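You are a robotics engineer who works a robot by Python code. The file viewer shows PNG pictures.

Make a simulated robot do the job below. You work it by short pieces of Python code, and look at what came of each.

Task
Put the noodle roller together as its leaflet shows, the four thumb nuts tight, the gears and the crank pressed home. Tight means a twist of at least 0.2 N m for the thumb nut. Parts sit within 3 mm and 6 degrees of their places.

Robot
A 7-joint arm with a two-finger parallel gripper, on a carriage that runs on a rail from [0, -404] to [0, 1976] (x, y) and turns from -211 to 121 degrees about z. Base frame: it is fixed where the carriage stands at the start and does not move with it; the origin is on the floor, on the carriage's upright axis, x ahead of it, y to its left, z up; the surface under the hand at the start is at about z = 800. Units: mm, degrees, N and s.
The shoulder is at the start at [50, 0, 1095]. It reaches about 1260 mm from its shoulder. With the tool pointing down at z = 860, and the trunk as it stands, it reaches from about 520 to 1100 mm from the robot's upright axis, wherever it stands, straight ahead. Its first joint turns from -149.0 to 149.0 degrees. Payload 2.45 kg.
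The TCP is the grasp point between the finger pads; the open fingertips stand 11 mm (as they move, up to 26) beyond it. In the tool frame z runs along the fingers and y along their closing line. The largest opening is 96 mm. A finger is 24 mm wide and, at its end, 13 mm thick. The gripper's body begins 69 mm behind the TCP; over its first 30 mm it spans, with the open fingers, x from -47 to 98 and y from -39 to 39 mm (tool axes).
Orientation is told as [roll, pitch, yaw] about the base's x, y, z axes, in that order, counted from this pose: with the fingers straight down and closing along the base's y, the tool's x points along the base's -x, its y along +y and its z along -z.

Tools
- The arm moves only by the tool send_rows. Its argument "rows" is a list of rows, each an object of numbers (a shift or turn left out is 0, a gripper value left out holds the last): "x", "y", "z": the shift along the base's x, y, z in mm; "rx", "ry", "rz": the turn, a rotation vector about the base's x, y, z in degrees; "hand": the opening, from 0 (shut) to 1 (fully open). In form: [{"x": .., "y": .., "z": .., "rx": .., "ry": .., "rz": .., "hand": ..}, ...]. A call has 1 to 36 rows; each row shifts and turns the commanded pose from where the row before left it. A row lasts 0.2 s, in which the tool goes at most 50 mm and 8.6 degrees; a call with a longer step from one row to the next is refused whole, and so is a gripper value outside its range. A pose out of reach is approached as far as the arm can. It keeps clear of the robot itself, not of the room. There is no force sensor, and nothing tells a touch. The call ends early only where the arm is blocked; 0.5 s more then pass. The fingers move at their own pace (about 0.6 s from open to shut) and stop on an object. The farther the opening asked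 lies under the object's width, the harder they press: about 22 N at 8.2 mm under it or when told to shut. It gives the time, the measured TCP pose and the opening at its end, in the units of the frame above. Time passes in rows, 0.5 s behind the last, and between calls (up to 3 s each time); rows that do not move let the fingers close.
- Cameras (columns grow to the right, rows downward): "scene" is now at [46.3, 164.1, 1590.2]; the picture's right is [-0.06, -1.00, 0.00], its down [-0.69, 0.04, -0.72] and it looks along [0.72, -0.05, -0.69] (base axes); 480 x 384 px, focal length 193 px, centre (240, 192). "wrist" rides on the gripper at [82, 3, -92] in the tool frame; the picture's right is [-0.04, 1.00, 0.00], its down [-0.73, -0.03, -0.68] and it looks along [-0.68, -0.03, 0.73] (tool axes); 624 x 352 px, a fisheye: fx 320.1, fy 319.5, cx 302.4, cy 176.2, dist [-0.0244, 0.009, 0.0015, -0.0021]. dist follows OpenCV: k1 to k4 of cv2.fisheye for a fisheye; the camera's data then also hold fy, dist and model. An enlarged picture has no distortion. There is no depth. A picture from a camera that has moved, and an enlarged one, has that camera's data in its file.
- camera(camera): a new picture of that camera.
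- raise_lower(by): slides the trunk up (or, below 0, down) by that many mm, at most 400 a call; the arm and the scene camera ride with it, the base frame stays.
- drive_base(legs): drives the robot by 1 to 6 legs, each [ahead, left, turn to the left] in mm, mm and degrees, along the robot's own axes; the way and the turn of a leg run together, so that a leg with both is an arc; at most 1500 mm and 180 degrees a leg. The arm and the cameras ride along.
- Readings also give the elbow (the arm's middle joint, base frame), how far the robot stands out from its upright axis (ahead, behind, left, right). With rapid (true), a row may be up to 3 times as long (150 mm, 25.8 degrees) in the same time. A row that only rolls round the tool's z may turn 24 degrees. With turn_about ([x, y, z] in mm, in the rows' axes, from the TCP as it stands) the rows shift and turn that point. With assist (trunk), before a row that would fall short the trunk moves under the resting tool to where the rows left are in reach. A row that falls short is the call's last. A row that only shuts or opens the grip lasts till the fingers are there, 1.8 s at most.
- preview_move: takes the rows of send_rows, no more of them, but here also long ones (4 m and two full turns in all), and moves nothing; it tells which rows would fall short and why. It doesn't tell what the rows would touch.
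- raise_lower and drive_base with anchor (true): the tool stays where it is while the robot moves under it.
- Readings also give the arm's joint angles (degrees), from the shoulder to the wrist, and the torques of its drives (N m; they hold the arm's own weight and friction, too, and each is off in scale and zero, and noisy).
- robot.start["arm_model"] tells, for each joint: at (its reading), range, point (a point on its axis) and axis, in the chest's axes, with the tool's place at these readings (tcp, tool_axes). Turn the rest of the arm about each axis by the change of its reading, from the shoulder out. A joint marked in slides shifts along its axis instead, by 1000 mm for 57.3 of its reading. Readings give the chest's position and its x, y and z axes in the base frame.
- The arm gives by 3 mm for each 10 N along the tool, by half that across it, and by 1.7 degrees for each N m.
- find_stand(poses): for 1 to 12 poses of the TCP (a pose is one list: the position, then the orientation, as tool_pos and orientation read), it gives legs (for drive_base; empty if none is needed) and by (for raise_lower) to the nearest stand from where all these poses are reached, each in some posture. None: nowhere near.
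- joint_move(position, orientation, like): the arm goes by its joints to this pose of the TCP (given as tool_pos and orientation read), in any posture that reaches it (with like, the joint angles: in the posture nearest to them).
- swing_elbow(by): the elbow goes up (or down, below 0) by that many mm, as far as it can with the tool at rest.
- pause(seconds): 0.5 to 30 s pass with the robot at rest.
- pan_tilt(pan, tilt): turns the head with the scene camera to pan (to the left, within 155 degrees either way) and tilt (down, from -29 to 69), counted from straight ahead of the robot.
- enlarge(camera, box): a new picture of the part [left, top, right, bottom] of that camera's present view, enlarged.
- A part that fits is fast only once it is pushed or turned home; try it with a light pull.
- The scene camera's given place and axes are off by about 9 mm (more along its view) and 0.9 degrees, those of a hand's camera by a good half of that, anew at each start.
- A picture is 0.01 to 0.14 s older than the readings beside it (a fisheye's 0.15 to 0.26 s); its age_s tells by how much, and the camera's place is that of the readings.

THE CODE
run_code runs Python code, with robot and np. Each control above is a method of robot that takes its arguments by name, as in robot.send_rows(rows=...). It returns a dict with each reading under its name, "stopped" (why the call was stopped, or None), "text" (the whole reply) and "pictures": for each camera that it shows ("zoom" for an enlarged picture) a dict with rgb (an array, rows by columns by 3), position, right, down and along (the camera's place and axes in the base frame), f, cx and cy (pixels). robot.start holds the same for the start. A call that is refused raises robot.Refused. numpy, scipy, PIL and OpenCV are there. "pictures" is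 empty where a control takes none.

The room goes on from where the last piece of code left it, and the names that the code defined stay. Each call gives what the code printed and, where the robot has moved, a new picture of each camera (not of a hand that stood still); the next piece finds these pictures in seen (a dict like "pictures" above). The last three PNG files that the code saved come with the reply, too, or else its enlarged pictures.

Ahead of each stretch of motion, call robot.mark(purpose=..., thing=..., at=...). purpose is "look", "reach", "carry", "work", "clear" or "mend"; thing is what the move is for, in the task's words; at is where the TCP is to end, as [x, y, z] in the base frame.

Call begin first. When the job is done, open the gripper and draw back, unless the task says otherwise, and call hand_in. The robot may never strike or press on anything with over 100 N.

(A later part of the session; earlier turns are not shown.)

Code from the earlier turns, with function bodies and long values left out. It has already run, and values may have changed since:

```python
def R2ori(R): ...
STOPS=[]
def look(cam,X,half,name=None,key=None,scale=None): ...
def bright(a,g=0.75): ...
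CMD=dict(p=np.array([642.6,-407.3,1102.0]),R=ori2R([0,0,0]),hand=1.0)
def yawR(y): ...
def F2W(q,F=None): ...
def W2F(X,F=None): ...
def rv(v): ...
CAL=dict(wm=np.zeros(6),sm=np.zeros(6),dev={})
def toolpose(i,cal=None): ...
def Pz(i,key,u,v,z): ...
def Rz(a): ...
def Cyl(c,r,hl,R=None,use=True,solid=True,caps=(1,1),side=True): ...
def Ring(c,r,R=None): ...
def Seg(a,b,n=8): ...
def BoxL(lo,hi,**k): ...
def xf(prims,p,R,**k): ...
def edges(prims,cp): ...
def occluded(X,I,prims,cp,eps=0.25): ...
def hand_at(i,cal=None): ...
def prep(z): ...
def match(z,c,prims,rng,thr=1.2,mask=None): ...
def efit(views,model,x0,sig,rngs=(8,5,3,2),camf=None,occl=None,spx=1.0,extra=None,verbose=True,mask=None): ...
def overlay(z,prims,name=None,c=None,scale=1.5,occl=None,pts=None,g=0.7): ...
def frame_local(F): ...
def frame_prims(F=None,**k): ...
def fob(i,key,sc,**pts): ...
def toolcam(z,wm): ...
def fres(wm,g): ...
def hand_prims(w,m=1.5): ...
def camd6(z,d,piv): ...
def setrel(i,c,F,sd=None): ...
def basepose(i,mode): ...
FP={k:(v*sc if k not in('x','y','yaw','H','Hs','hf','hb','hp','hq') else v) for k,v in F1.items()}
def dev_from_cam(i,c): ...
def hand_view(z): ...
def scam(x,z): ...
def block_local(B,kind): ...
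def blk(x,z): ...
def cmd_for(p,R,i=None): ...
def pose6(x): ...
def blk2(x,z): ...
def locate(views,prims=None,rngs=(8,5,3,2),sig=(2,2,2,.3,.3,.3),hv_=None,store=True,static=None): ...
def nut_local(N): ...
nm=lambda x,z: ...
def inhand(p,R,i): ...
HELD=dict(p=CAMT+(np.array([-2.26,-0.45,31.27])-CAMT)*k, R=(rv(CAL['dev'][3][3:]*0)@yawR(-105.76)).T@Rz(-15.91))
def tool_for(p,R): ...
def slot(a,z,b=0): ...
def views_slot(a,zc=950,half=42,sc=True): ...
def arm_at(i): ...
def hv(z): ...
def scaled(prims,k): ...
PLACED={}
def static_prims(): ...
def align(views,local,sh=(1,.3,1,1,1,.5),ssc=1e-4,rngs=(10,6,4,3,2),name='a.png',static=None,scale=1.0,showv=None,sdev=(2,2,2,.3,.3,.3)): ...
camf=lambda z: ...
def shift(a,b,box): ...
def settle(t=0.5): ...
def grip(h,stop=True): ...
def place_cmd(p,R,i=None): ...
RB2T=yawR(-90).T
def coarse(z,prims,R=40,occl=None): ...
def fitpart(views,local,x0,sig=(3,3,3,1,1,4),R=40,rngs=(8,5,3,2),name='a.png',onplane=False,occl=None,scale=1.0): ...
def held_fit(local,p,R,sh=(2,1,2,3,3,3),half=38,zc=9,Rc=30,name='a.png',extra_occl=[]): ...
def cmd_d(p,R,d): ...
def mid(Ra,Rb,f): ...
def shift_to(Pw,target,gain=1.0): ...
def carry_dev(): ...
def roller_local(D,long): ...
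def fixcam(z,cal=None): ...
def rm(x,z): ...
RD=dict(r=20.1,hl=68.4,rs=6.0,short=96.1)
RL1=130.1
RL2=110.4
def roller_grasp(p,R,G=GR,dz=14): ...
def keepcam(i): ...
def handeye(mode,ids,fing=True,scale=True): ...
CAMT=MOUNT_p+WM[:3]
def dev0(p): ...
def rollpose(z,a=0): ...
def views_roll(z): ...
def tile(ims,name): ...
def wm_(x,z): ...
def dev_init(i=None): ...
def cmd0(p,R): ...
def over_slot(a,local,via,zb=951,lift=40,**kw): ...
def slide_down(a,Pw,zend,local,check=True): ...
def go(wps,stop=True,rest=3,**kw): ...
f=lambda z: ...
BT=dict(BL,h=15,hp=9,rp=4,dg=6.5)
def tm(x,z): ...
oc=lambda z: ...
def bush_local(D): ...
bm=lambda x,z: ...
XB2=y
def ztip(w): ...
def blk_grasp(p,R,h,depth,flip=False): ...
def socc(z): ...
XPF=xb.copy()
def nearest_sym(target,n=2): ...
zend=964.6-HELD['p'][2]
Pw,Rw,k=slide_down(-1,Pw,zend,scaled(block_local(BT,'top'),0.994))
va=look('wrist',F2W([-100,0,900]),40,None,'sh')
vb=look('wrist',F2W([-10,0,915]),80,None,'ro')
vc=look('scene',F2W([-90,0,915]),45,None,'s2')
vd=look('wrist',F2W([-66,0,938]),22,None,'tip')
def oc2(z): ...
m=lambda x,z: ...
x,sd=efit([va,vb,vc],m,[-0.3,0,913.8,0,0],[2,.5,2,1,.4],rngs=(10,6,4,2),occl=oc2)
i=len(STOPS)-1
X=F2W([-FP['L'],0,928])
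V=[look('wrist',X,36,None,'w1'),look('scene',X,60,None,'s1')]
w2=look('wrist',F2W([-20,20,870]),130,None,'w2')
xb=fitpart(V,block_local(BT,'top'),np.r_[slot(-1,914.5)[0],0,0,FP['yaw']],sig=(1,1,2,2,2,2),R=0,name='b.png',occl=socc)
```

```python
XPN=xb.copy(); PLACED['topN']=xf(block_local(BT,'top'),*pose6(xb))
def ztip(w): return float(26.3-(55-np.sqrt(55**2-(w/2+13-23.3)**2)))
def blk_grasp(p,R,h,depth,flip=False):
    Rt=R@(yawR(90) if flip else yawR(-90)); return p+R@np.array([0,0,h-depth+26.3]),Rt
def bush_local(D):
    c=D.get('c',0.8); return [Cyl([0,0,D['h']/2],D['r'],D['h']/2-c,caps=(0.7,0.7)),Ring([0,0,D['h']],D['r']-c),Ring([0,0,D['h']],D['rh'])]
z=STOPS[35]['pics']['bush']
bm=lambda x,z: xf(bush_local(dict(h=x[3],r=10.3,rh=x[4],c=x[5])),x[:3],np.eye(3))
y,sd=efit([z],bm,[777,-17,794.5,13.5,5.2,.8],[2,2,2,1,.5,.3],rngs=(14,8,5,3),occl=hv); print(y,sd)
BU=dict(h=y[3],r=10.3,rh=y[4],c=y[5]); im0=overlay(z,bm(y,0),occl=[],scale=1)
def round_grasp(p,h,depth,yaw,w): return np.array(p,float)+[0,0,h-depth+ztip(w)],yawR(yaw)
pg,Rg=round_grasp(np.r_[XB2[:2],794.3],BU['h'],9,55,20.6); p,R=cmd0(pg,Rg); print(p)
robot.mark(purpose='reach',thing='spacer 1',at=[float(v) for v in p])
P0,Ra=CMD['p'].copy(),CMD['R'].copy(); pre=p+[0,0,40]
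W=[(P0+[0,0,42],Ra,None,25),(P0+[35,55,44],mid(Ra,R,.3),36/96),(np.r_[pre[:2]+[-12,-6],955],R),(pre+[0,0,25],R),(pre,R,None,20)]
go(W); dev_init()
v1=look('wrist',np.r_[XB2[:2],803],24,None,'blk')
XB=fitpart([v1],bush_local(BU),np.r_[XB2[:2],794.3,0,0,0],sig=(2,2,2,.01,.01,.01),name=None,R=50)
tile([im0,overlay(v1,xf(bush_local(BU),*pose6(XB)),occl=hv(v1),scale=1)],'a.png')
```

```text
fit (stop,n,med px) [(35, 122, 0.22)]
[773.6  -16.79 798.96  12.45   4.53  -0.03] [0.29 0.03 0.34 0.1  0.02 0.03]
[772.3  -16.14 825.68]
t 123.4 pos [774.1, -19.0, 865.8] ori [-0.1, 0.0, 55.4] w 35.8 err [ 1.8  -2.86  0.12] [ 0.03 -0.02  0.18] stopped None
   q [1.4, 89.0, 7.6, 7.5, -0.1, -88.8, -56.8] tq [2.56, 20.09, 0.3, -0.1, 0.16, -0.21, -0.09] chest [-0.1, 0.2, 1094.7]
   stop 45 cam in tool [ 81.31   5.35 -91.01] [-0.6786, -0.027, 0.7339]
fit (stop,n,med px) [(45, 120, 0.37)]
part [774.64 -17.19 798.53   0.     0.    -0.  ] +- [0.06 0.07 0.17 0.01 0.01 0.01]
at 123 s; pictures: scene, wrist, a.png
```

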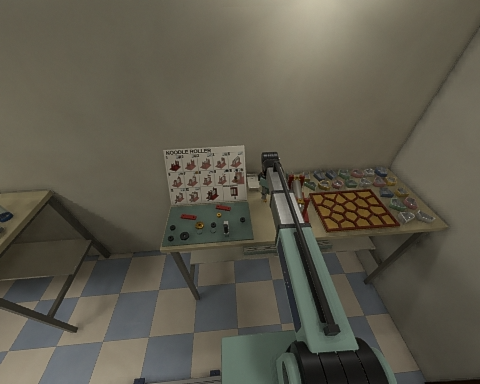

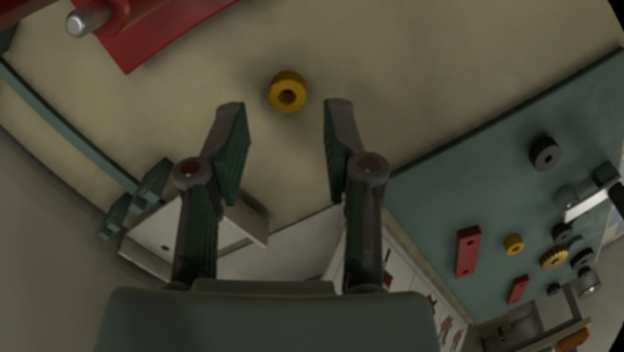

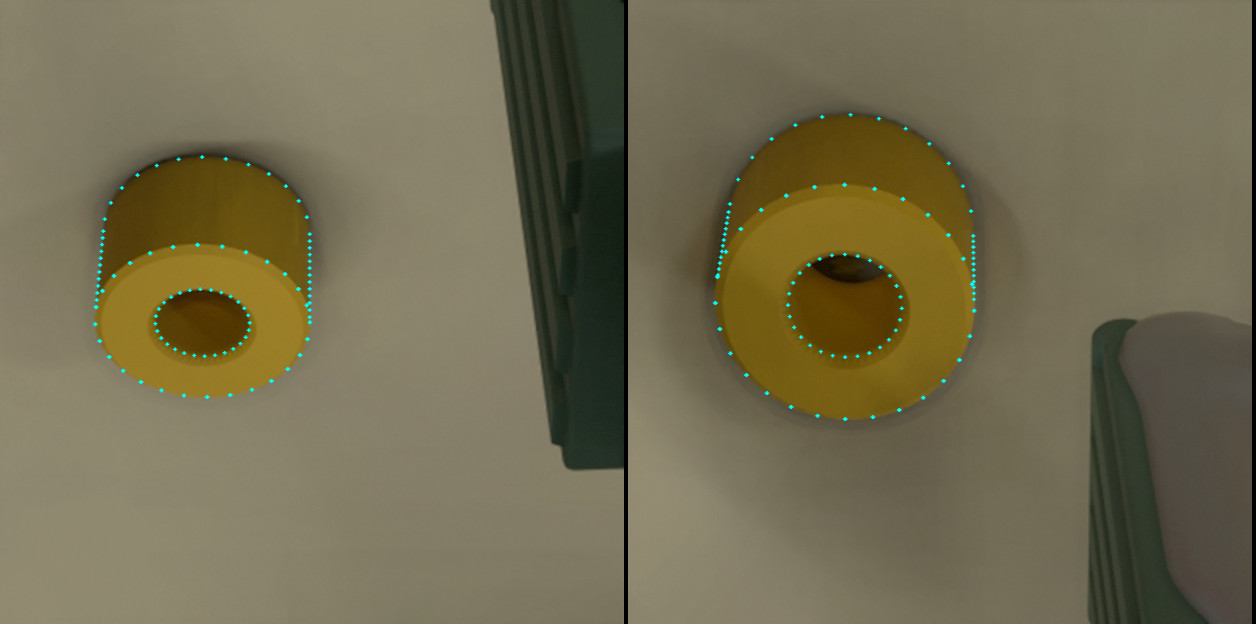

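```python
def bush_local(D):
    c=0.8; return [Cyl([0,0,D['h']/2],D['r'],D['h']/2-c,caps=(1,1)),Ring([0,0,D['h']-c],D['rh'])]
BU=dict(h=14.3,r=10.5,rh=4.62)
XB=fitpart([v1],bush_local(BU),[775.8,-15.5,794.3,0,0,0],sig=(2,2,2,.01,.01,.01),name=None,R=20)
pg,Rg=round_grasp(XB[:3],BU['h'],9.5,55,21); p,R=cmd_for(pg,Rg); R=CMD['R']; print(p)
go([(p+[0,0,20],R,None,18),(p,R,None,15)],stop=False); r=grip(0.11); dev_init(); assert 18<r['gripper_width']<24
UP=yawR(0).T
held_fit(bush_local(BU),[0,0,26.3+4.8],UP,sh=(2,1,2,3,3,.01),zc=9,half=22,name='b.png')
```

```text
fit (stop,n,med px) [(45, 92, 0.32)]
part [775.71 -16.03 794.67   0.     0.    -0.  ] +- [0.07 0.07 0.18 0.01 0.01 0.01]
[774.02 -15.51 827.75]
t 124.7 pos [776.0, -16.8, 827.1] ori [-0.2, 0.0, 55.4] w 35.8 err [ 1.98 -1.29 -0.65] [-0.02 -0.1   0.18] stopped None
   q [1.2, 86.0, 7.7, 7.6, 0.0, -85.9, -56.6] tq [1.56, 20.04, -1.5, -1.15, 0.14, 0.06, -0.02] chest [-0.1, 0.2, 1094.7]
t 125.4 pos [777.0, -16.8, 827.6] ori [-0.2, 0.0, 55.4] w 21.2 err [ 2.98 -1.29 -0.15] [-0.02 -0.1   0.18] stopped None
   q [1.3, 86.0, 7.7, 7.6, -0.1, -85.8, -56.7] tq [0.53, 20.48, -0.43, -1.32, 0.04, -0.13, 0.06] chest [-0.1, 0.2, 1094.7]
   stop 46
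fit (stop,n,med px) [(46, 86, 0.63)]
in hand [ 1.97 -0.57 30.07] turn [-0.81  0.45  0.  ] +- [0.12 0.05 0.17 0.3  0.29 0.01]
at 125 s; pictures: scene, wrist, b.png
```

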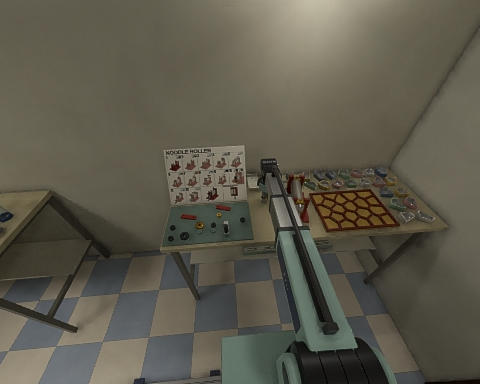

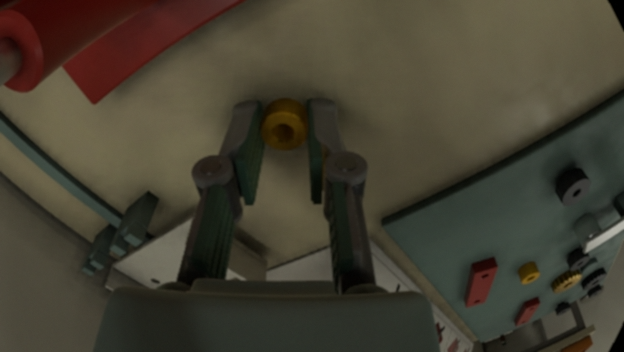

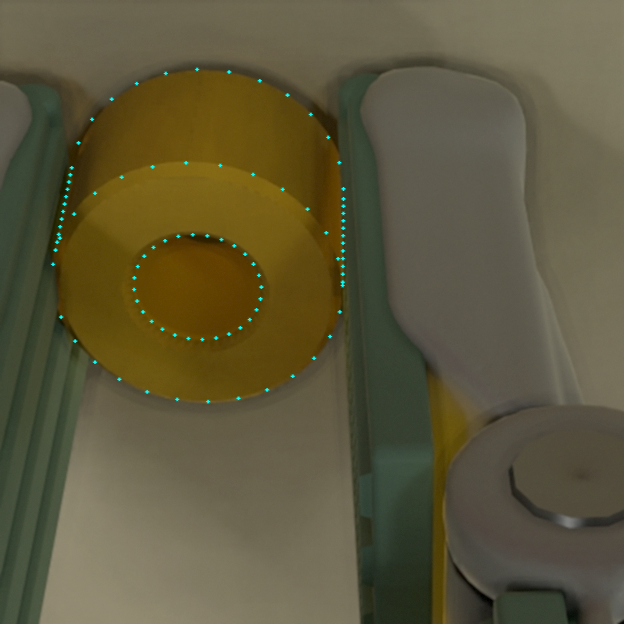

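```python
i=len(STOPS)-1
wf=look('wrist',F2W([70,70,840]),70,None,'fr'); locate([wf],prims=static_prims(),hv_=hv,sig=(.8,.8,.8,.15,.15,.15),rngs=(14,8,4,2))
locate([STOPS[18]['pics']['w2'],STOPS[18]['pics']['parts']],prims=frame_prims(),hv_=lambda z:hv(z)+xf(roller_local(RD,RL1),*rollpose(989),use=False),rngs=(4,2))
vs=[STOPS[18]['pics']['parts'],STOPS[33]['pics']['w2'],STOPS[2]['pics']['frame'],STOPS[1]['pics']['nearU'],STOPS[0]['pics']['s_frame']]
bm=lambda x,z: xf(scaled(bush_local(BU),x[3]),x[:3],np.eye(3))
y,sd=efit(vs,bm,[775.3,-15.2,794.3,1],[2,2,2,.03],rngs=(6,4,2),occl=oc); print(y,sd)
pt,Rt=toolpose(i); print('by frame',Rt.T@(y[:3]-pt)); 
for kk in(1,1.005,1.01,1.015,1.02): print(kk,CAMT+(HELD['p']-CAMT)*kk)
overlay(wf,static_prims(),'a.png',occl=hv(wf),scale=1);
```

```text
fit (stop,n,med px) [(46, 50, 0.47)]
dev 46 [ 3.74  0.78 -1.57  0.14 -0.01  0.01] +- [0.23 0.08 0.12 0.08 0.13 0.12] read [ 2.98 -1.29 -0.15]
fit (stop,n,med px) [(18, 573, 0.32), (18, 88, 0.66)]
dev 18 [ 1.81  1.46 -0.29 -0.15  0.06  0.01] +- [0.05 0.06 0.1  0.03 0.04 0.02] read [2.23 0.05 0.91]
fit (stop,n,med px) [(18, 94, 0.34), (33, 93, 0.26), (2, 93, 0.21), (1, 94, 0.21), (0, 94, 0.18)]
[775.35 -15.21 793.93   0.99] [0.07 0.05 0.13 0.  ]
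by frame [ 1.81  1.73 32.24]
1 [ 1.97 -0.57 30.07]
1.005 [ 1.57 -0.62 30.72]
1.01 [ 1.16 -0.68 31.36]
1.015 [ 0.75 -0.74 32.01]
1.02 [ 0.35 -0.79 32.66]
at 125 s; pictures: a.png
```

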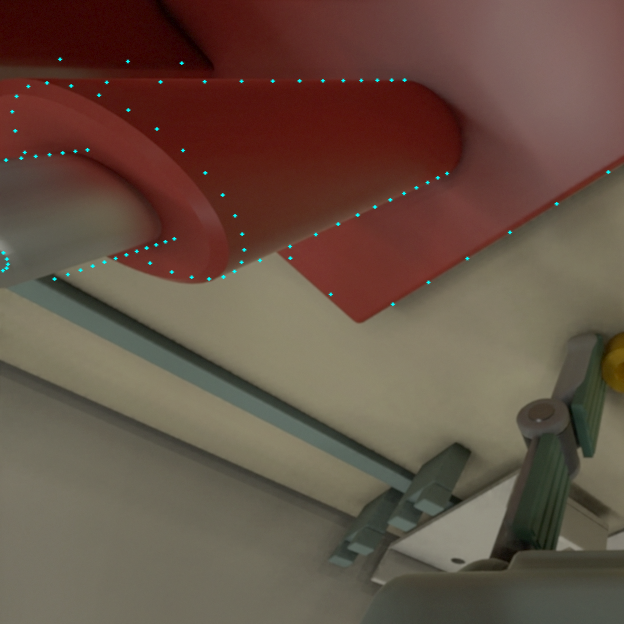

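```python
def over_point(target,Rtool,local,via,lift,zclear,views,sh=(.7,.3,.7,1,1,.01),side=(-4,25),**kw):
    """bring the held part's origin to target (world), the tool turned as Rtool"""
    p,R=cmd0(np.array(target)-Rtool@HELD['p'],Rtool); P0,Ra=CMD['p'].copy(),CMD['R'].copy(); zt=p[2]+zclear-target[2]
    W=[(P0+[0,0,lift],Ra)]+[(np.r_[v[:2],zt+v[2]],mid(Ra,R,v[3])) for v in via]+[(np.r_[p[:2]+side,zt+3],R),(np.r_[p[:2],max(zt-4,p[2]+6)],R),(p,R,None,16)]
    go(W); dev_init(); V=views()
    return align(V,local,sh=sh,showv=[V[0],V[-1]],rngs=(16,10,6,3,2),**kw)
HELD['R']=UP.copy()
robot.mark(purpose='carry',thing='spacer 1',at=[796,-177,962])
Pw,Rw,k=over_point(np.r_[XPF[:2],948],yawR(79.5),bush_local(BU),[(780,-60,-25,.6)],100,982,lambda:views_slot(1,zc=948,half=32))
print('pin',W2F(XPF[:3]))
```

```text
t 128.3 pos [797.7, -176.3, 978.4] ori [0.0, 0.2, 79.9] w 21.2 err [ 3.79 -0.31 -1.57] [-0.11  0.1   0.18] stopped None
   q [13.2, 97.5, 9.1, 9.0, -0.2, -97.6, -93.1] tq [-0.05, 21.58, 6.25, 5.22, 0.14, 0.02, -0.16] chest [-0.1, 0.2, 1094.7]
   stop 47 cam in tool [ 81.04   4.92 -93.12] [-0.6784, -0.0267, 0.7342]
fit (stop,n,med px) [(47, 410, 0.63), (47, 1353, 0.61), (47, 477, 0.61)]
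dev [ 2.37  0.77 -2.14 -0.27  0.13 -0.  ] [0.02 0.04 0.07 0.02 0.02 0.02] 
held d [-0.24 -0.03  0.21 -0.81  0.16 -0.  ] [0.15 0.06 0.22 0.3  0.35 0.01] scale 1.0 0.0001 scn [-0.04  0.01  0.02]
in hand [ 1.74 -0.6  30.27] | in frame [ 82.33  -0.73 947.57] rot [ 0.82  0.53 90.22]
pin [ 82.3   -0.75 914.64]
at 128 s; pictures: scene, wrist, a.png
```

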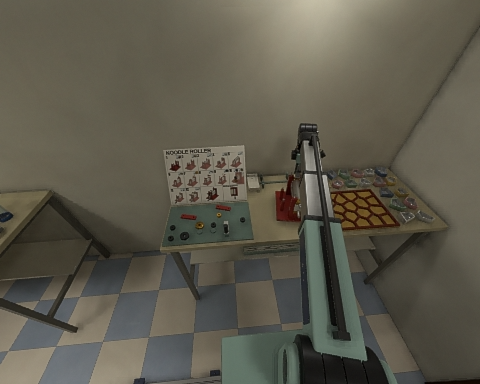

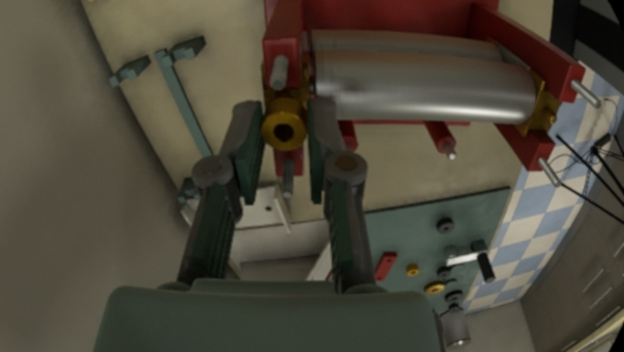

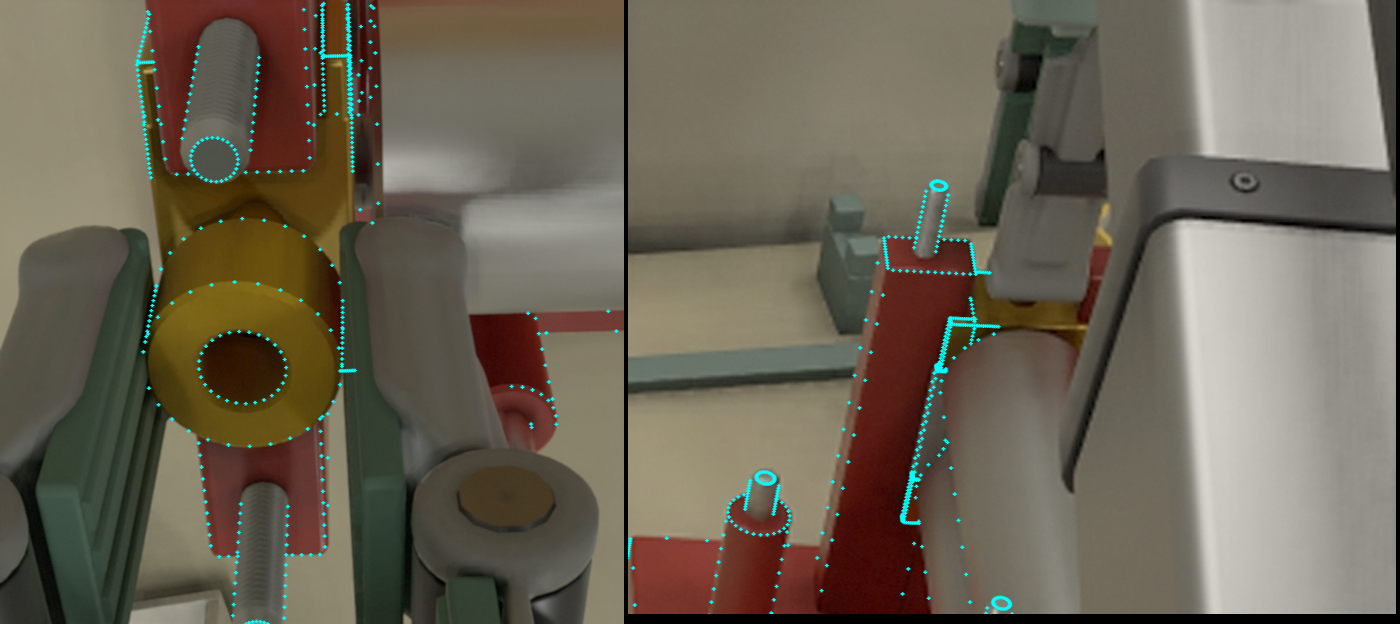

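```python
def lower(Pw,target,zs,vs):
    go([(shift_to(Pw,np.r_[target[:2],z]),CMD['R'],None,v) for z,v in zip(zs,vs)]); carry_dev()
lower(Pw,XPF[:2]+[0,0.2],[944,939,932.8],[3,2.5,4])
V=views_slot(1,zc=940,half=32); Pw,Rw,k=align(V,bush_local(BU),sh=(.7,.3,.7,1,1,.01),showv=[V[0],V[-1]],rngs=(16,10,6,3,2))
```

```text
t 130.4 pos [797.4, -177.8, 965.7] ori [-0.1, 0.2, 79.9] w 21.2 err [ 3.52 -1.99  0.5 ] [-0.12 -0.    0.18] stopped None
   q [13.3, 96.5, 9.0, 8.9, -0.2, -96.5, -93.2] tq [1.8, 21.64, 5.14, 3.55, 0.03, -0.08, -0.07] chest [-0.1, 0.2, 1094.7]
   stop 48 cam in tool [ 80.41   4.67 -91.33] [-0.6793, -0.0256, 0.7335]
fit (stop,n,med px) [(48, 413, 1.15), (48, 1462, 0.7), (48, 462, 0.63)]
dev [ 1.67 -0.03 -1.27 -0.33 -0.08 -0.1 ] [0.03 0.05 0.08 0.03 0.03 0.02] 
held d [ 1.49 -0.18 -1.91  1.14  0.51 -0.  ] [0.22 0.05 0.27 0.3  0.42 0.01] scale 1.0 0.0001 scn [-0.05  0.    0.03]
in hand [ 3.23 -0.78 28.37] | in frame [ 82.02  -2.96 935.6 ] rot [-0.54  1.06 90.11]
at 130 s; pictures: scene, wrist, a.png
```

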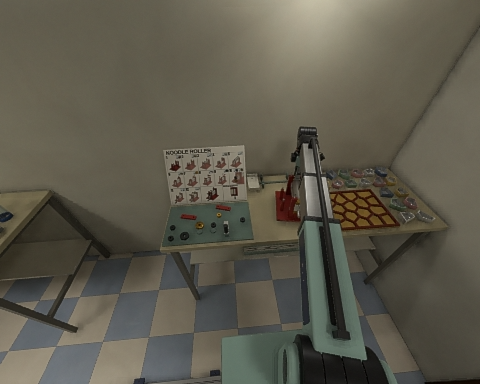

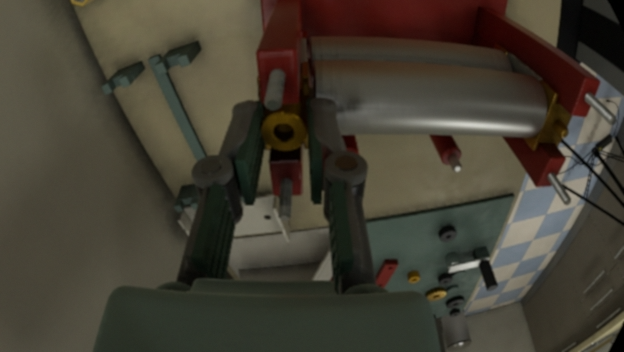

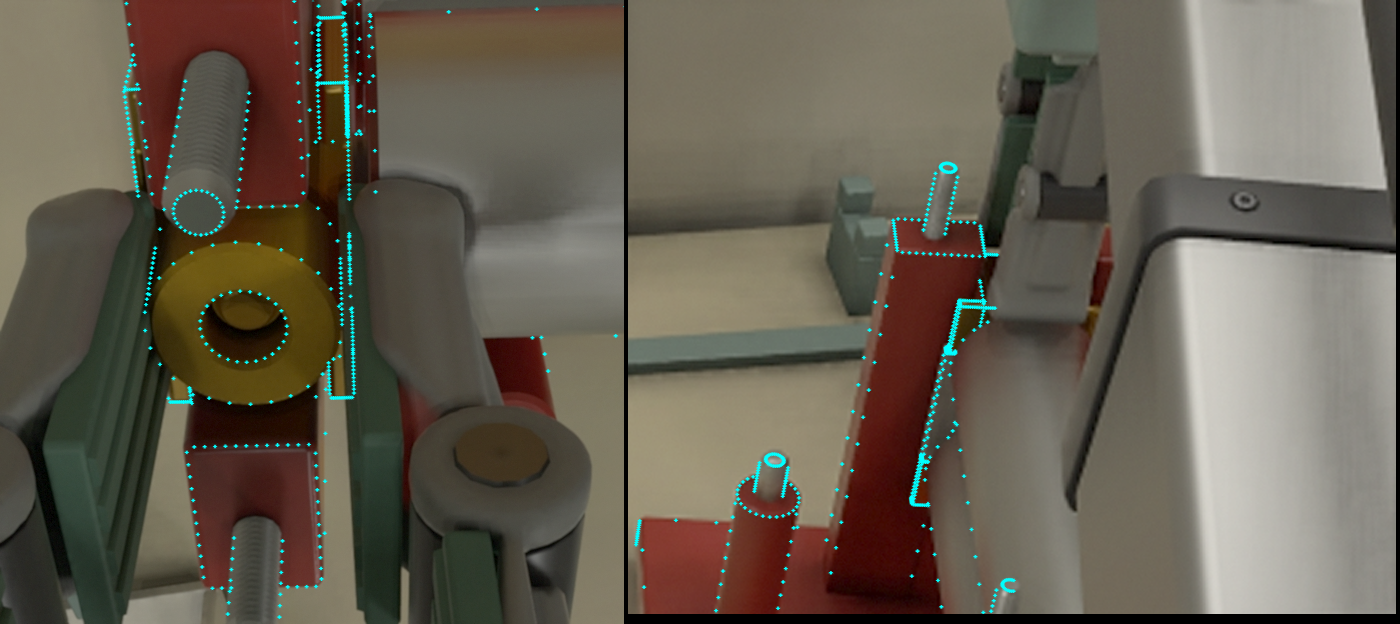

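```python
robot.mark(purpose='clear',thing='spacer 1',at=[796,-177,1005])
grip(34/96)
v=look('wrist',F2W([FP['L'],0,942]),26,None,'w1')
xb=fitpart([v],bush_local(BU),np.r_[XPF[:2],932,0,0,0],sig=(.7,.7,1.5,.5,.5,.01),R=0,name=None,occl=socc); print(W2F(xb[:3])); im0=overlay(v,xf(bush_local(BU),*pose6(xb)),occl=socc(v),scale=1)
PLACED['bushF']=xf(bush_local(BU),np.r_[XPF[:2],932],np.eye(3))
assert xb[2]<934
x0=np.array([686,241,801.5,0,0,0])
pg,Rg=round_grasp(x0[:3],BU['h'],9,79.5,20.6); p,R=cmd0(pg,Rg); print(p)
robot.mark(purpose='reach',thing='spacer 2',at=[float(v) for v in p])
P0,Ra=CMD['p'].copy(),CMD['R'].copy(); pre=p+[0,0,40]
W=[(P0+[0,0,42],Ra,None,25),(P0+[-20,70,46],Ra,36/96),([695,170,940],R),(pre+[0,-6,22],R),(pre,R,None,20)]
go(W); dev_init()
v1=look('wrist',np.r_[x0[:2],810],24,None,'blk')
XB=fitpart([v1],bush_local(BU),x0,sig=(2,2,2,.01,.01,.01),name=None,R=70,onplane=True)
tile([im0,overlay(v1,xf(bush_local(BU),*pose6(XB)),occl=hv(v1),scale=1)],'a.png')
look('wrist',[738,220,808],55,None,'bar2'); look('wrist',[630,310,812],70,None,'gear'); look('wrist',[600,207,830],65,None,'crank');
```

```text
t 131.2 pos [796.8, -177.4, 966.5] ori [-0.1, 0.2, 79.9] w 34.2 err [ 2.92 -1.59  1.3 ] [-0.12 -0.    0.18] stopped None
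   q [13.4, 96.5, 9.0, 8.9, -0.2, -96.5, -93.2] tq [0.92, 21.71, 6.07, 4.1, 0.02, 0.02, 0.03] chest [-0.1, 0.2, 1094.7]
   stop 49
fit (stop,n,med px) [(49, 85, 0.36)]
part [ 796.13 -177.04  933.08    0.01   -0.31   -0.  ] +- [0.05 0.13 0.17 0.29 0.21 0.01]
[ 81.92  -0.62 933.08]
[682.17 239.56 834.24]
t 135.1 pos [685.0, 240.0, 873.8] ori [-0.1, 0.3, 79.9] w 35.6 err [ 2.83  0.44 -0.44] [-0.22  0.01  0.18] stopped None
   q [-20.7, 89.7, 6.3, 6.2, -0.2, -89.7, -59.2] tq [1.31, 19.78, 0.52, 0.27, 0.22, -0.12, -0.1] chest [-0.1, 0.2, 1094.7]
   stop 50 cam in tool [ 83.54   4.24 -92.27] [-0.6801, -0.0275, 0.7326]
fit (stop,n,med px) [(50, 93, 0.34)]
part [685.35 240.97 803.11   0.     0.     0.  ] +- [0.03 0.09 0.18 0.01 0.01 0.01]
at 135 s; pictures: scene, wrist, a.png
```

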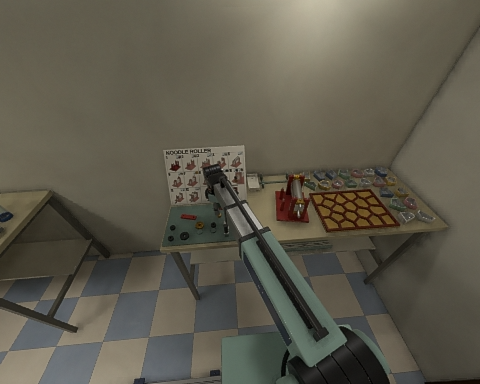

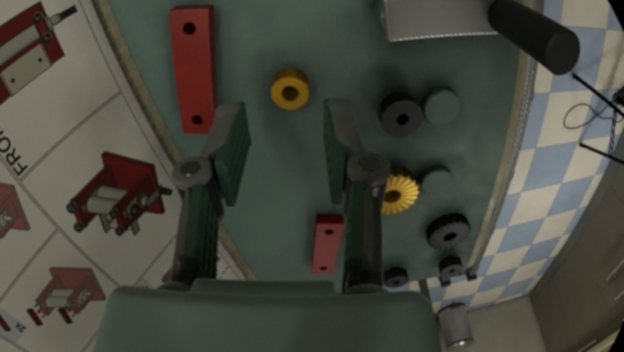

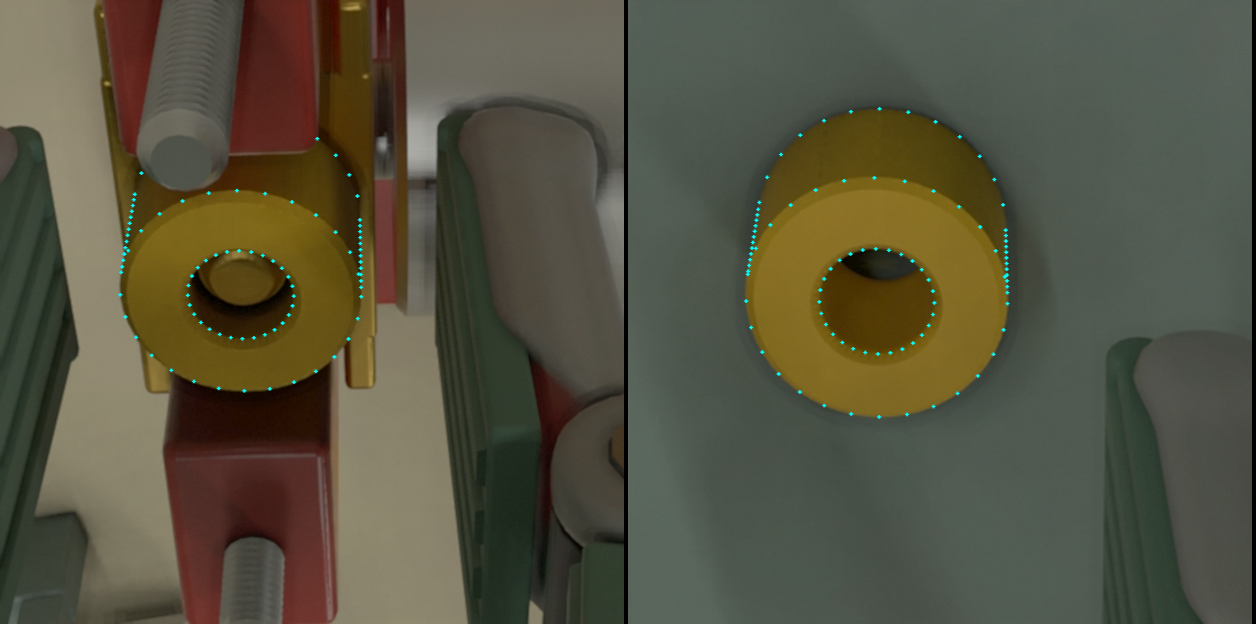

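```python
BU={k_:v*1.007 for k_,v in BU.items()}
XB=fitpart([v1],bush_local(BU),XB,sig=(2,2,2,.01,.01,.01),name=None,R=0)
pg,Rg=round_grasp(XB[:3],BU['h'],9,79.5,21); p,R=cmd_for(pg,Rg); R=CMD['R']; print(p)
go([(p+[0,0,20],R,None,18),(p,R,None,15)],stop=False); r=grip(0.11); dev_init(); assert 18<r['gripper_width']<24
held_fit(bush_local(BU),[0,0,26.3+5.3],UP,sh=(2,1,2,1,1,.01),zc=9,half=22,name='b.png')
robot.mark(purpose='carry',thing='spacer 2',at=[635,-146,963])
Pw,Rw,k=over_point(np.r_[XPN[:2],948],yawR(79.5),bush_local(BU),[(665,100,-45,.5)],45,982,lambda:views_slot(-1,zc=948,half=32))
print('pin',W2F(XPN[:3]))
```

```text
fit (stop,n,med px) [(50, 93, 0.33)]
part [685.52 241.51 801.95   0.     0.     0.  ] +- [0.03 0.09 0.19 0.01 0.01 0.01]
[681.75 239.9  834.98]
t 136.5 pos [683.9, 239.3, 835.5] ori [-0.1, 0.3, 79.9] w 35.6 err [ 2.15 -0.6   0.52] [-0.22  0.01  0.18] stopped None
   q [-20.7, 86.3, 6.3, 6.2, -0.2, -86.4, -59.1] tq [2.2, 19.12, -0.81, -1.38, 0.02, 0.11, -0.03] chest [-0.1, 0.2, 1094.7]
t 137.5 pos [683.8, 239.2, 835.4] ori [-0.1, 0.3, 79.9] w 20.6 err [ 2.05 -0.7   0.42] [-0.22  0.01  0.18] stopped None
   q [-20.7, 86.3, 6.3, 6.2, -0.2, -86.3, -59.1] tq [0.52, 18.76, -0.51, -1.27, 0.06, 0.0, 0.03] chest [-0.1, 0.2, 1094.7]
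   stop 51
fit (stop,n,med px) [(51, 80, 0.28)]
in hand [-0.22 -0.53 29.8 ] turn [ 0.25 -0.3   0.  ] +- [0.11 0.04 0.16 0.2  0.21 0.01]
t 141.4 pos [631.0, -150.1, 979.1] ori [-0.1, 0.3, 79.9] w 20.6 err [-0.87 -2.62 -0.4 ] [-0.22  0.01  0.18] stopped None
   q [14.3, 99.5, 4.3, 4.2, -0.2, -99.4, -94.2] tq [1.58, 16.63, 7.99, 4.9, 0.03, 0.1, -0.07] chest [-0.1, 0.2, 1094.7]
   stop 52 cam in tool [ 81.41   1.98 -91.68] [-0.6798, -0.0281, 0.7329]
fit (stop,n,med px) [(52, 488, 0.74), (52, 1501, 0.64), (52, 873, 0.56)]
dev [-0.74  0.42 -3.2  -0.24 -0.08 -0.03] [0.02 0.04 0.06 0.03 0.02 0.01] 
held d [ 0.4  -0.33 -0.42  1.19  0.46  0.  ] [0.12 0.06 0.15 0.29 0.35 0.01] scale 1.0 0.0001 scn [ 0.11 -0.07 -0.12]
in hand [ 0.18 -0.86 29.38] | in frame [-84.83  -1.55 946.91] rot [-1.63  0.46 90.19]
pin [-82.26   0.57 913.98]
at 141 s; pictures: scene, wrist, b.png, a.png
```

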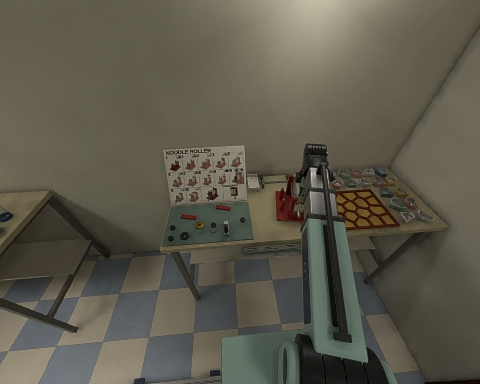

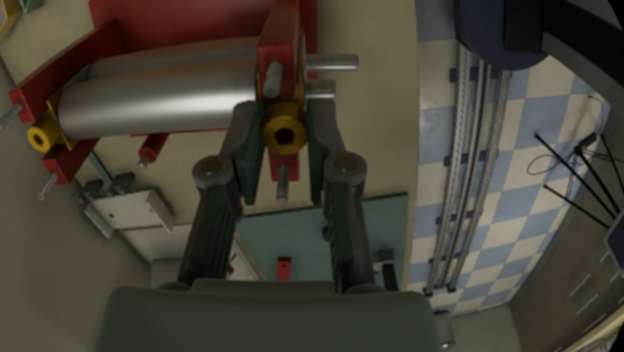

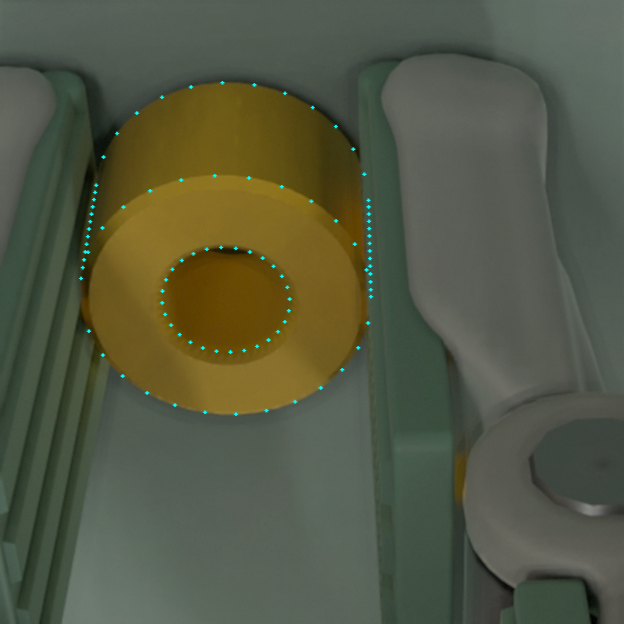

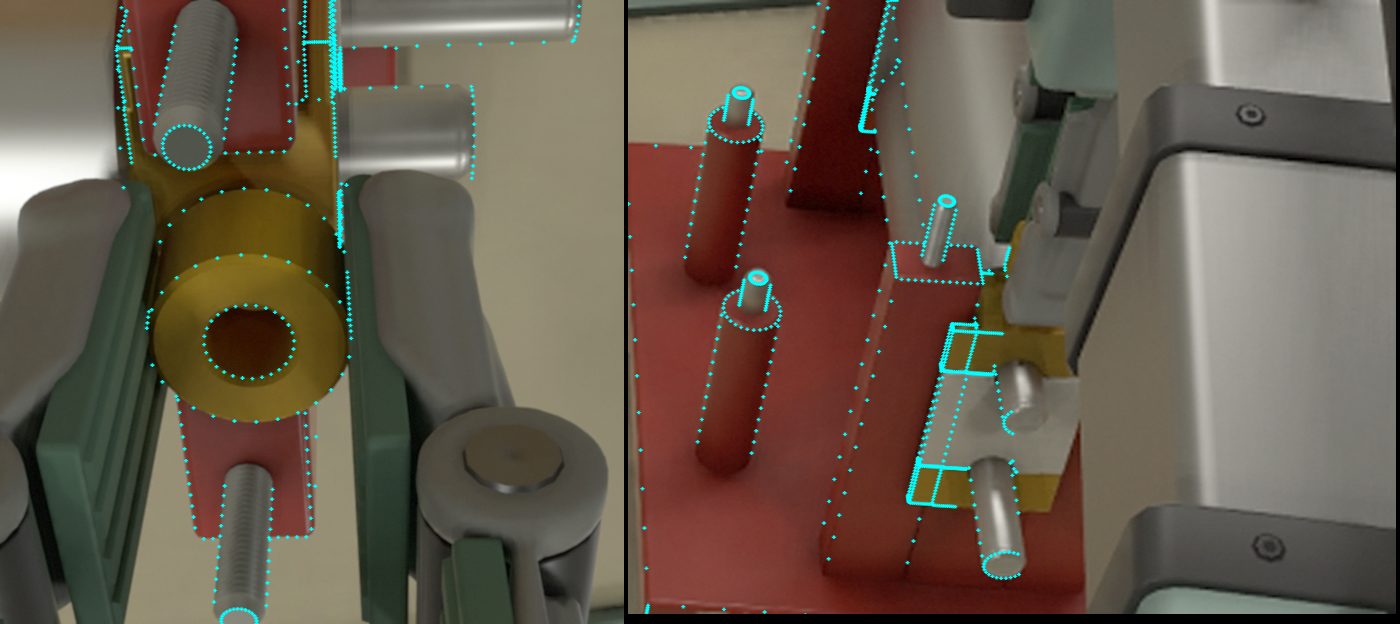

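```python
Pw=Pw+Rz(FP['yaw'])@np.array([-0.2,0.55,-0.6])
lower(Pw,XPN[:2],[945.5,943,938.5,932.3],[1.5,2,2.5,4])
V=views_slot(-1,zc=940,half=32); Pw2,Rw,k=align(V,bush_local(BU),sh=(.2,.2,.2,.3,.3,.01),showv=[V[0],V[-1]],rngs=(16,10,6,3,2))
```

```text
t 143.9 pos [636.1, -147.7, 965.6] ori [-0.1, 0.3, 79.9] w 20.6 err [ 1.23 -1.25  0.12] [-0.22  0.01  0.18] stopped None
   q [14.1, 98.2, 4.4, 4.3, -0.2, -98.1, -94.0] tq [0.62, 16.79, 7.97, 5.04, 0.06, -0.03, -0.15] chest [-0.1, 0.2, 1094.7]
   stop 53 cam in tool [ 82.94   3.74 -92.07] [-0.6803, -0.0271, 0.7325]
fit (stop,n,med px) [(53, 406, 0.86), (53, 1354, 0.58), (53, 812, 0.65)]
dev [-0.36  0.15 -1.07 -0.17  0.21  0.13] [0.02 0.04 0.06 0.04 0.02 0.02] 
held d [-0.09  0.02  0.05  0.14 -0.08 -0.  ] [0.12 0.06 0.15 0.25 0.24 0.01] scale 1.0 0.0001 scn [ 0.06 -0.05 -0.07]
in hand [ 0.09 -0.84 29.44] | in frame [-81.81  -0.07 934.97] rot [-1.47  0.36 90.36]
at 144 s; pictures: scene, wrist, a.png
```

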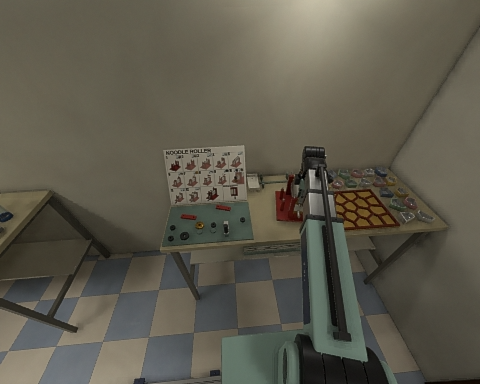

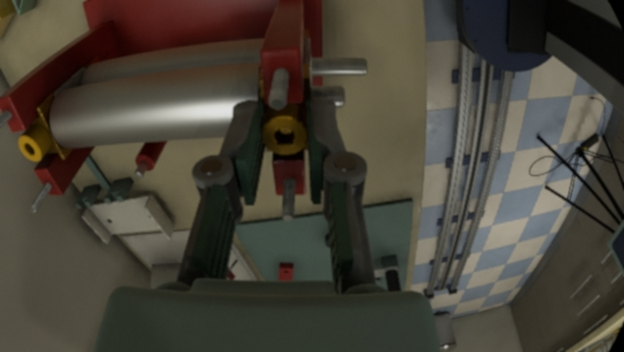

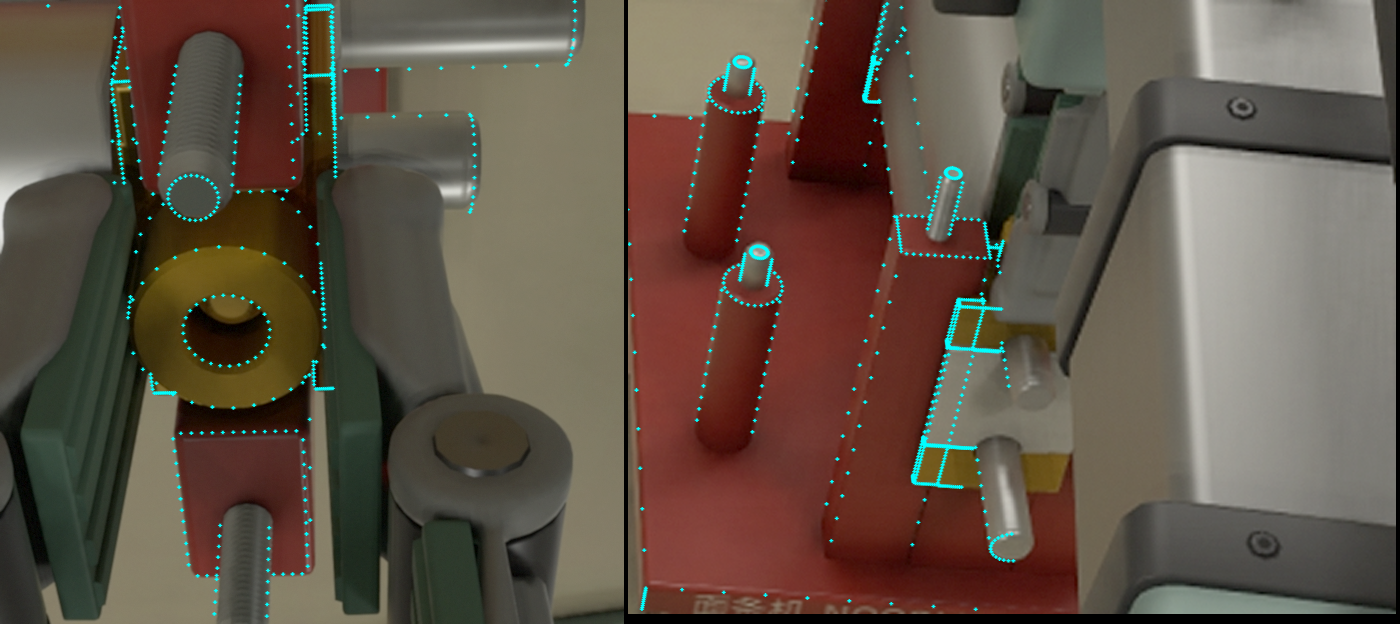

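```python
robot.mark(purpose='clear',thing='spacer 2',at=[636,-147,1005])
grip(34/96)
v=look('wrist',F2W([-FP['L'],0,942]),26,None,'w1')
xb=fitpart([v],bush_local(BU),np.r_[XPN[:2],931.7,0,0,0],sig=(.7,.7,1.5,.5,.5,.01),R=0,name=None,occl=socc); print(W2F(xb[:3])); im0=overlay(v,xf(bush_local(BU),*pose6(xb)),occl=socc(v),scale=1)
PLACED['bushN']=xf(bush_local(BU),np.r_[XPN[:2],931.6],np.eye(3))
def bar_local(D): return [BoxL([-D['w'],-D['l'],0],[D['w'],D['l'],D['h']],rb=0.5),Ring([0,D['s'],D['h']],D['rh']),Ring([0,-D['s'],D['h']],D['rh'])]
BR=dict(w=11,l=40.5,h=10,s=29.15,rh=3.8)
z=STOPS[50]['pics']['bar2']
h1,h2=Pz(0,'s_m2',208,167,811),Pz(0,'s_m2',375,194,811); print(h1,h2); d=h1-h2; yaw=np.degrees(np.arctan2(d[1],d[0]))-90
x0=np.r_[(h1+h2)[:2]/2,801.5,0,0,yaw]
x=fitpart([z],bar_local(BR),x0,sig=(3,3,2,.01,.01,2),R=30,name=None,rngs=(14,8,4))
m=lambda x,z: xf(bar_local(dict(BR,w=x[4],l=x[5],h=x[6],rh=x[7])),x[:3],Rz(x[3]))
x,sd=efit([z],m,np.r_[x[:3],x[5],11,40.5,10,3.8],[2,2,2,1,1,1,2,.5],rngs=(10,6,4,2),occl=hv); print(x,sd); XBAR2=x
tile([im0,overlay(z,m(x,0),occl=hv(z),scale=1)],'a.png')
```

```text
t 144.9 pos [636.1, -147.7, 965.6] ori [-0.1, 0.3, 79.9] w 34.2 err [ 1.23 -1.25  0.12] [-0.22  0.01  0.18] stopped None
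   q [14.1, 98.2, 4.4, 4.3, -0.2, -98.2, -94.0] tq [1.36, 16.87, 7.63, 4.68, 0.16, 0.0, -0.02] chest [-0.1, 0.2, 1094.7]
   stop 54
fit (stop,n,med px) [(54, 86, 0.34)]
part [ 634.95 -146.11  932.32    0.25    0.04    0.  ] +- [0.06 0.13 0.17 0.28 0.21 0.01]
[-82.2    0.41 932.32]
[746.64 247.77 811.  ] [729.   191.93 811.  ]
fit (stop,n,med px) [(50, 144, 0.8)]
part [736.75 218.68 802.97   0.     0.   -17.5 ] +- [0.09 0.05 0.17 0.01 0.01 0.09]
fit (stop,n,med px) [(50, 144, 0.13)]
[736.36 218.35 802.67 -17.42  10.97  40.08  11.32   3.6 ] [0.13 0.09 0.36 0.07 0.05 0.08 0.24 0.03]
at 145 s; pictures: scene, wrist, a.png
```

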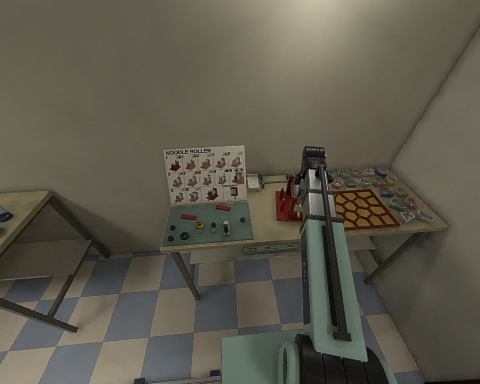

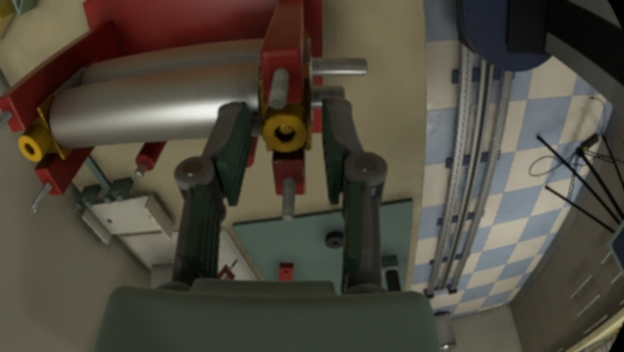

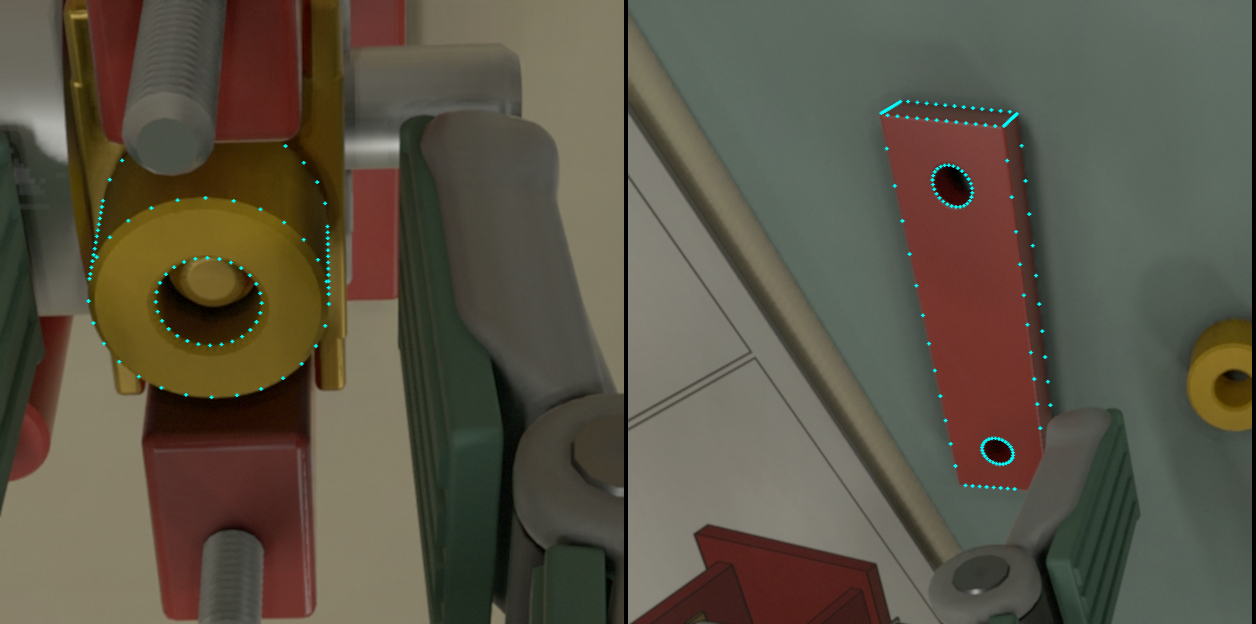

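```python
BR.update(w=10.97,l=40.08,h=11.3,rh=3.6)
x0=np.r_[XBAR2[:2]+[0.5,0.3],801.8,0,0,XBAR2[3]+180]
pg,Rg=blk_grasp(*pose6(x0),BR['h'],8); p,R=cmd0(pg,Rg); print(p,R2ori(R))
robot.mark(purpose='reach',thing='cap bar 1',at=[float(v) for v in p])
P0,Ra=CMD['p'].copy(),CMD['R'].copy(); pre=p+[0,0,40]
W=[(P0+[0,0,42],Ra,None,25),(P0+[15,70,46],Ra,36/96),([715,150,940],R),(pre+[0,-6,22],R),(pre,R,None,20)]
go(W); dev_init()
v1=look('wrist',np.r_[x0[:2],810],48,None,'blk')
XB=fitpart([v1],bar_local(BR),x0,sig=(2,2,2,.01,.01,1),name='a.png',R=30,onplane=True)
pg,Rg=blk_grasp(*pose6(XB),BR['h'],8); p,R=cmd_for(pg,Rg); R=Rz(R2ori(R)[2]-R2ori(CMD['R'])[2])@CMD['R']; print(p)
assert np.linalg.norm(p[:2]-CMD['p'][:2])<5 and abs(XB[2]-802)<2
go([(p+[0,0,20],R,None,18),(p,R,None,15)],stop=False); r=grip(0.12); dev_init(); assert 20<r['gripper_width']<24
held_fit(bar_local(BR),[0,0,26.3+3.3],RB2T,sh=(2,1,2,1,1,1),zc=8,half=48,name='b.png')
```

```text
[733.12 217.4  832.63] [-0.08  0.07 72.8 ]
t 148.6 pos [737.0, 216.0, 871.5] ori [0.2, 0.2, 73.2] w 36.0 err [ 3.88 -1.4  -1.13] [-0.04  0.31  0.4 ] stopped None
   q [-17.5, 89.5, 7.5, 7.4, -0.1, -89.7, -55.7] tq [1.42, 20.87, 1.35, 0.41, 0.15, -0.02, 0.03] chest [-0.1, 0.2, 1094.7]
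   stop 55 cam in tool [ 81.73   5.62 -92.3 ] [-0.6773, -0.0301, 0.735]
fit (stop,n,med px) [(55, 140, 0.26)]
part [736.92 218.08 803.14  -0.     0.   162.44] +- [0.04 0.05 0.12 0.01 0.01 0.05]
[732.53 217.57 834.97]
t 150.0 pos [734.5, 215.9, 834.1] ori [0.1, 0.2, 72.7] w 36.0 err [ 1.97 -1.67 -0.87] [-0.07  0.22  0.39] stopped None
   q [-17.6, 86.5, 7.5, 7.4, -0.1, -86.7, -55.1] tq [1.35, 18.66, -1.51, -1.31, 0.06, -0.03, -0.03] chest [-0.1, 0.2, 1094.7]
t 151.0 pos [734.4, 215.9, 834.1] ori [0.1, 0.3, 72.7] w 22.1 err [ 1.87 -1.67 -0.87] [-0.17  0.25  0.39] stopped None
   q [-17.6, 86.5, 7.5, 7.4, -0.2, -86.8, -55.1] tq [1.22, 20.31, -0.46, -0.17, 0.03, 0.01, -0.18] chest [-0.1, 0.2, 1094.7]
   stop 56
fit (stop,n,med px) [(56, 164, 0.27)]
in hand [-0.65 -0.35 30.04] turn [-0.51 -0.29  0.16] +- [0.12 0.05 0.18 0.3  0.16 0.06]
at 151 s; pictures: scene, wrist, a.png, b.png
```

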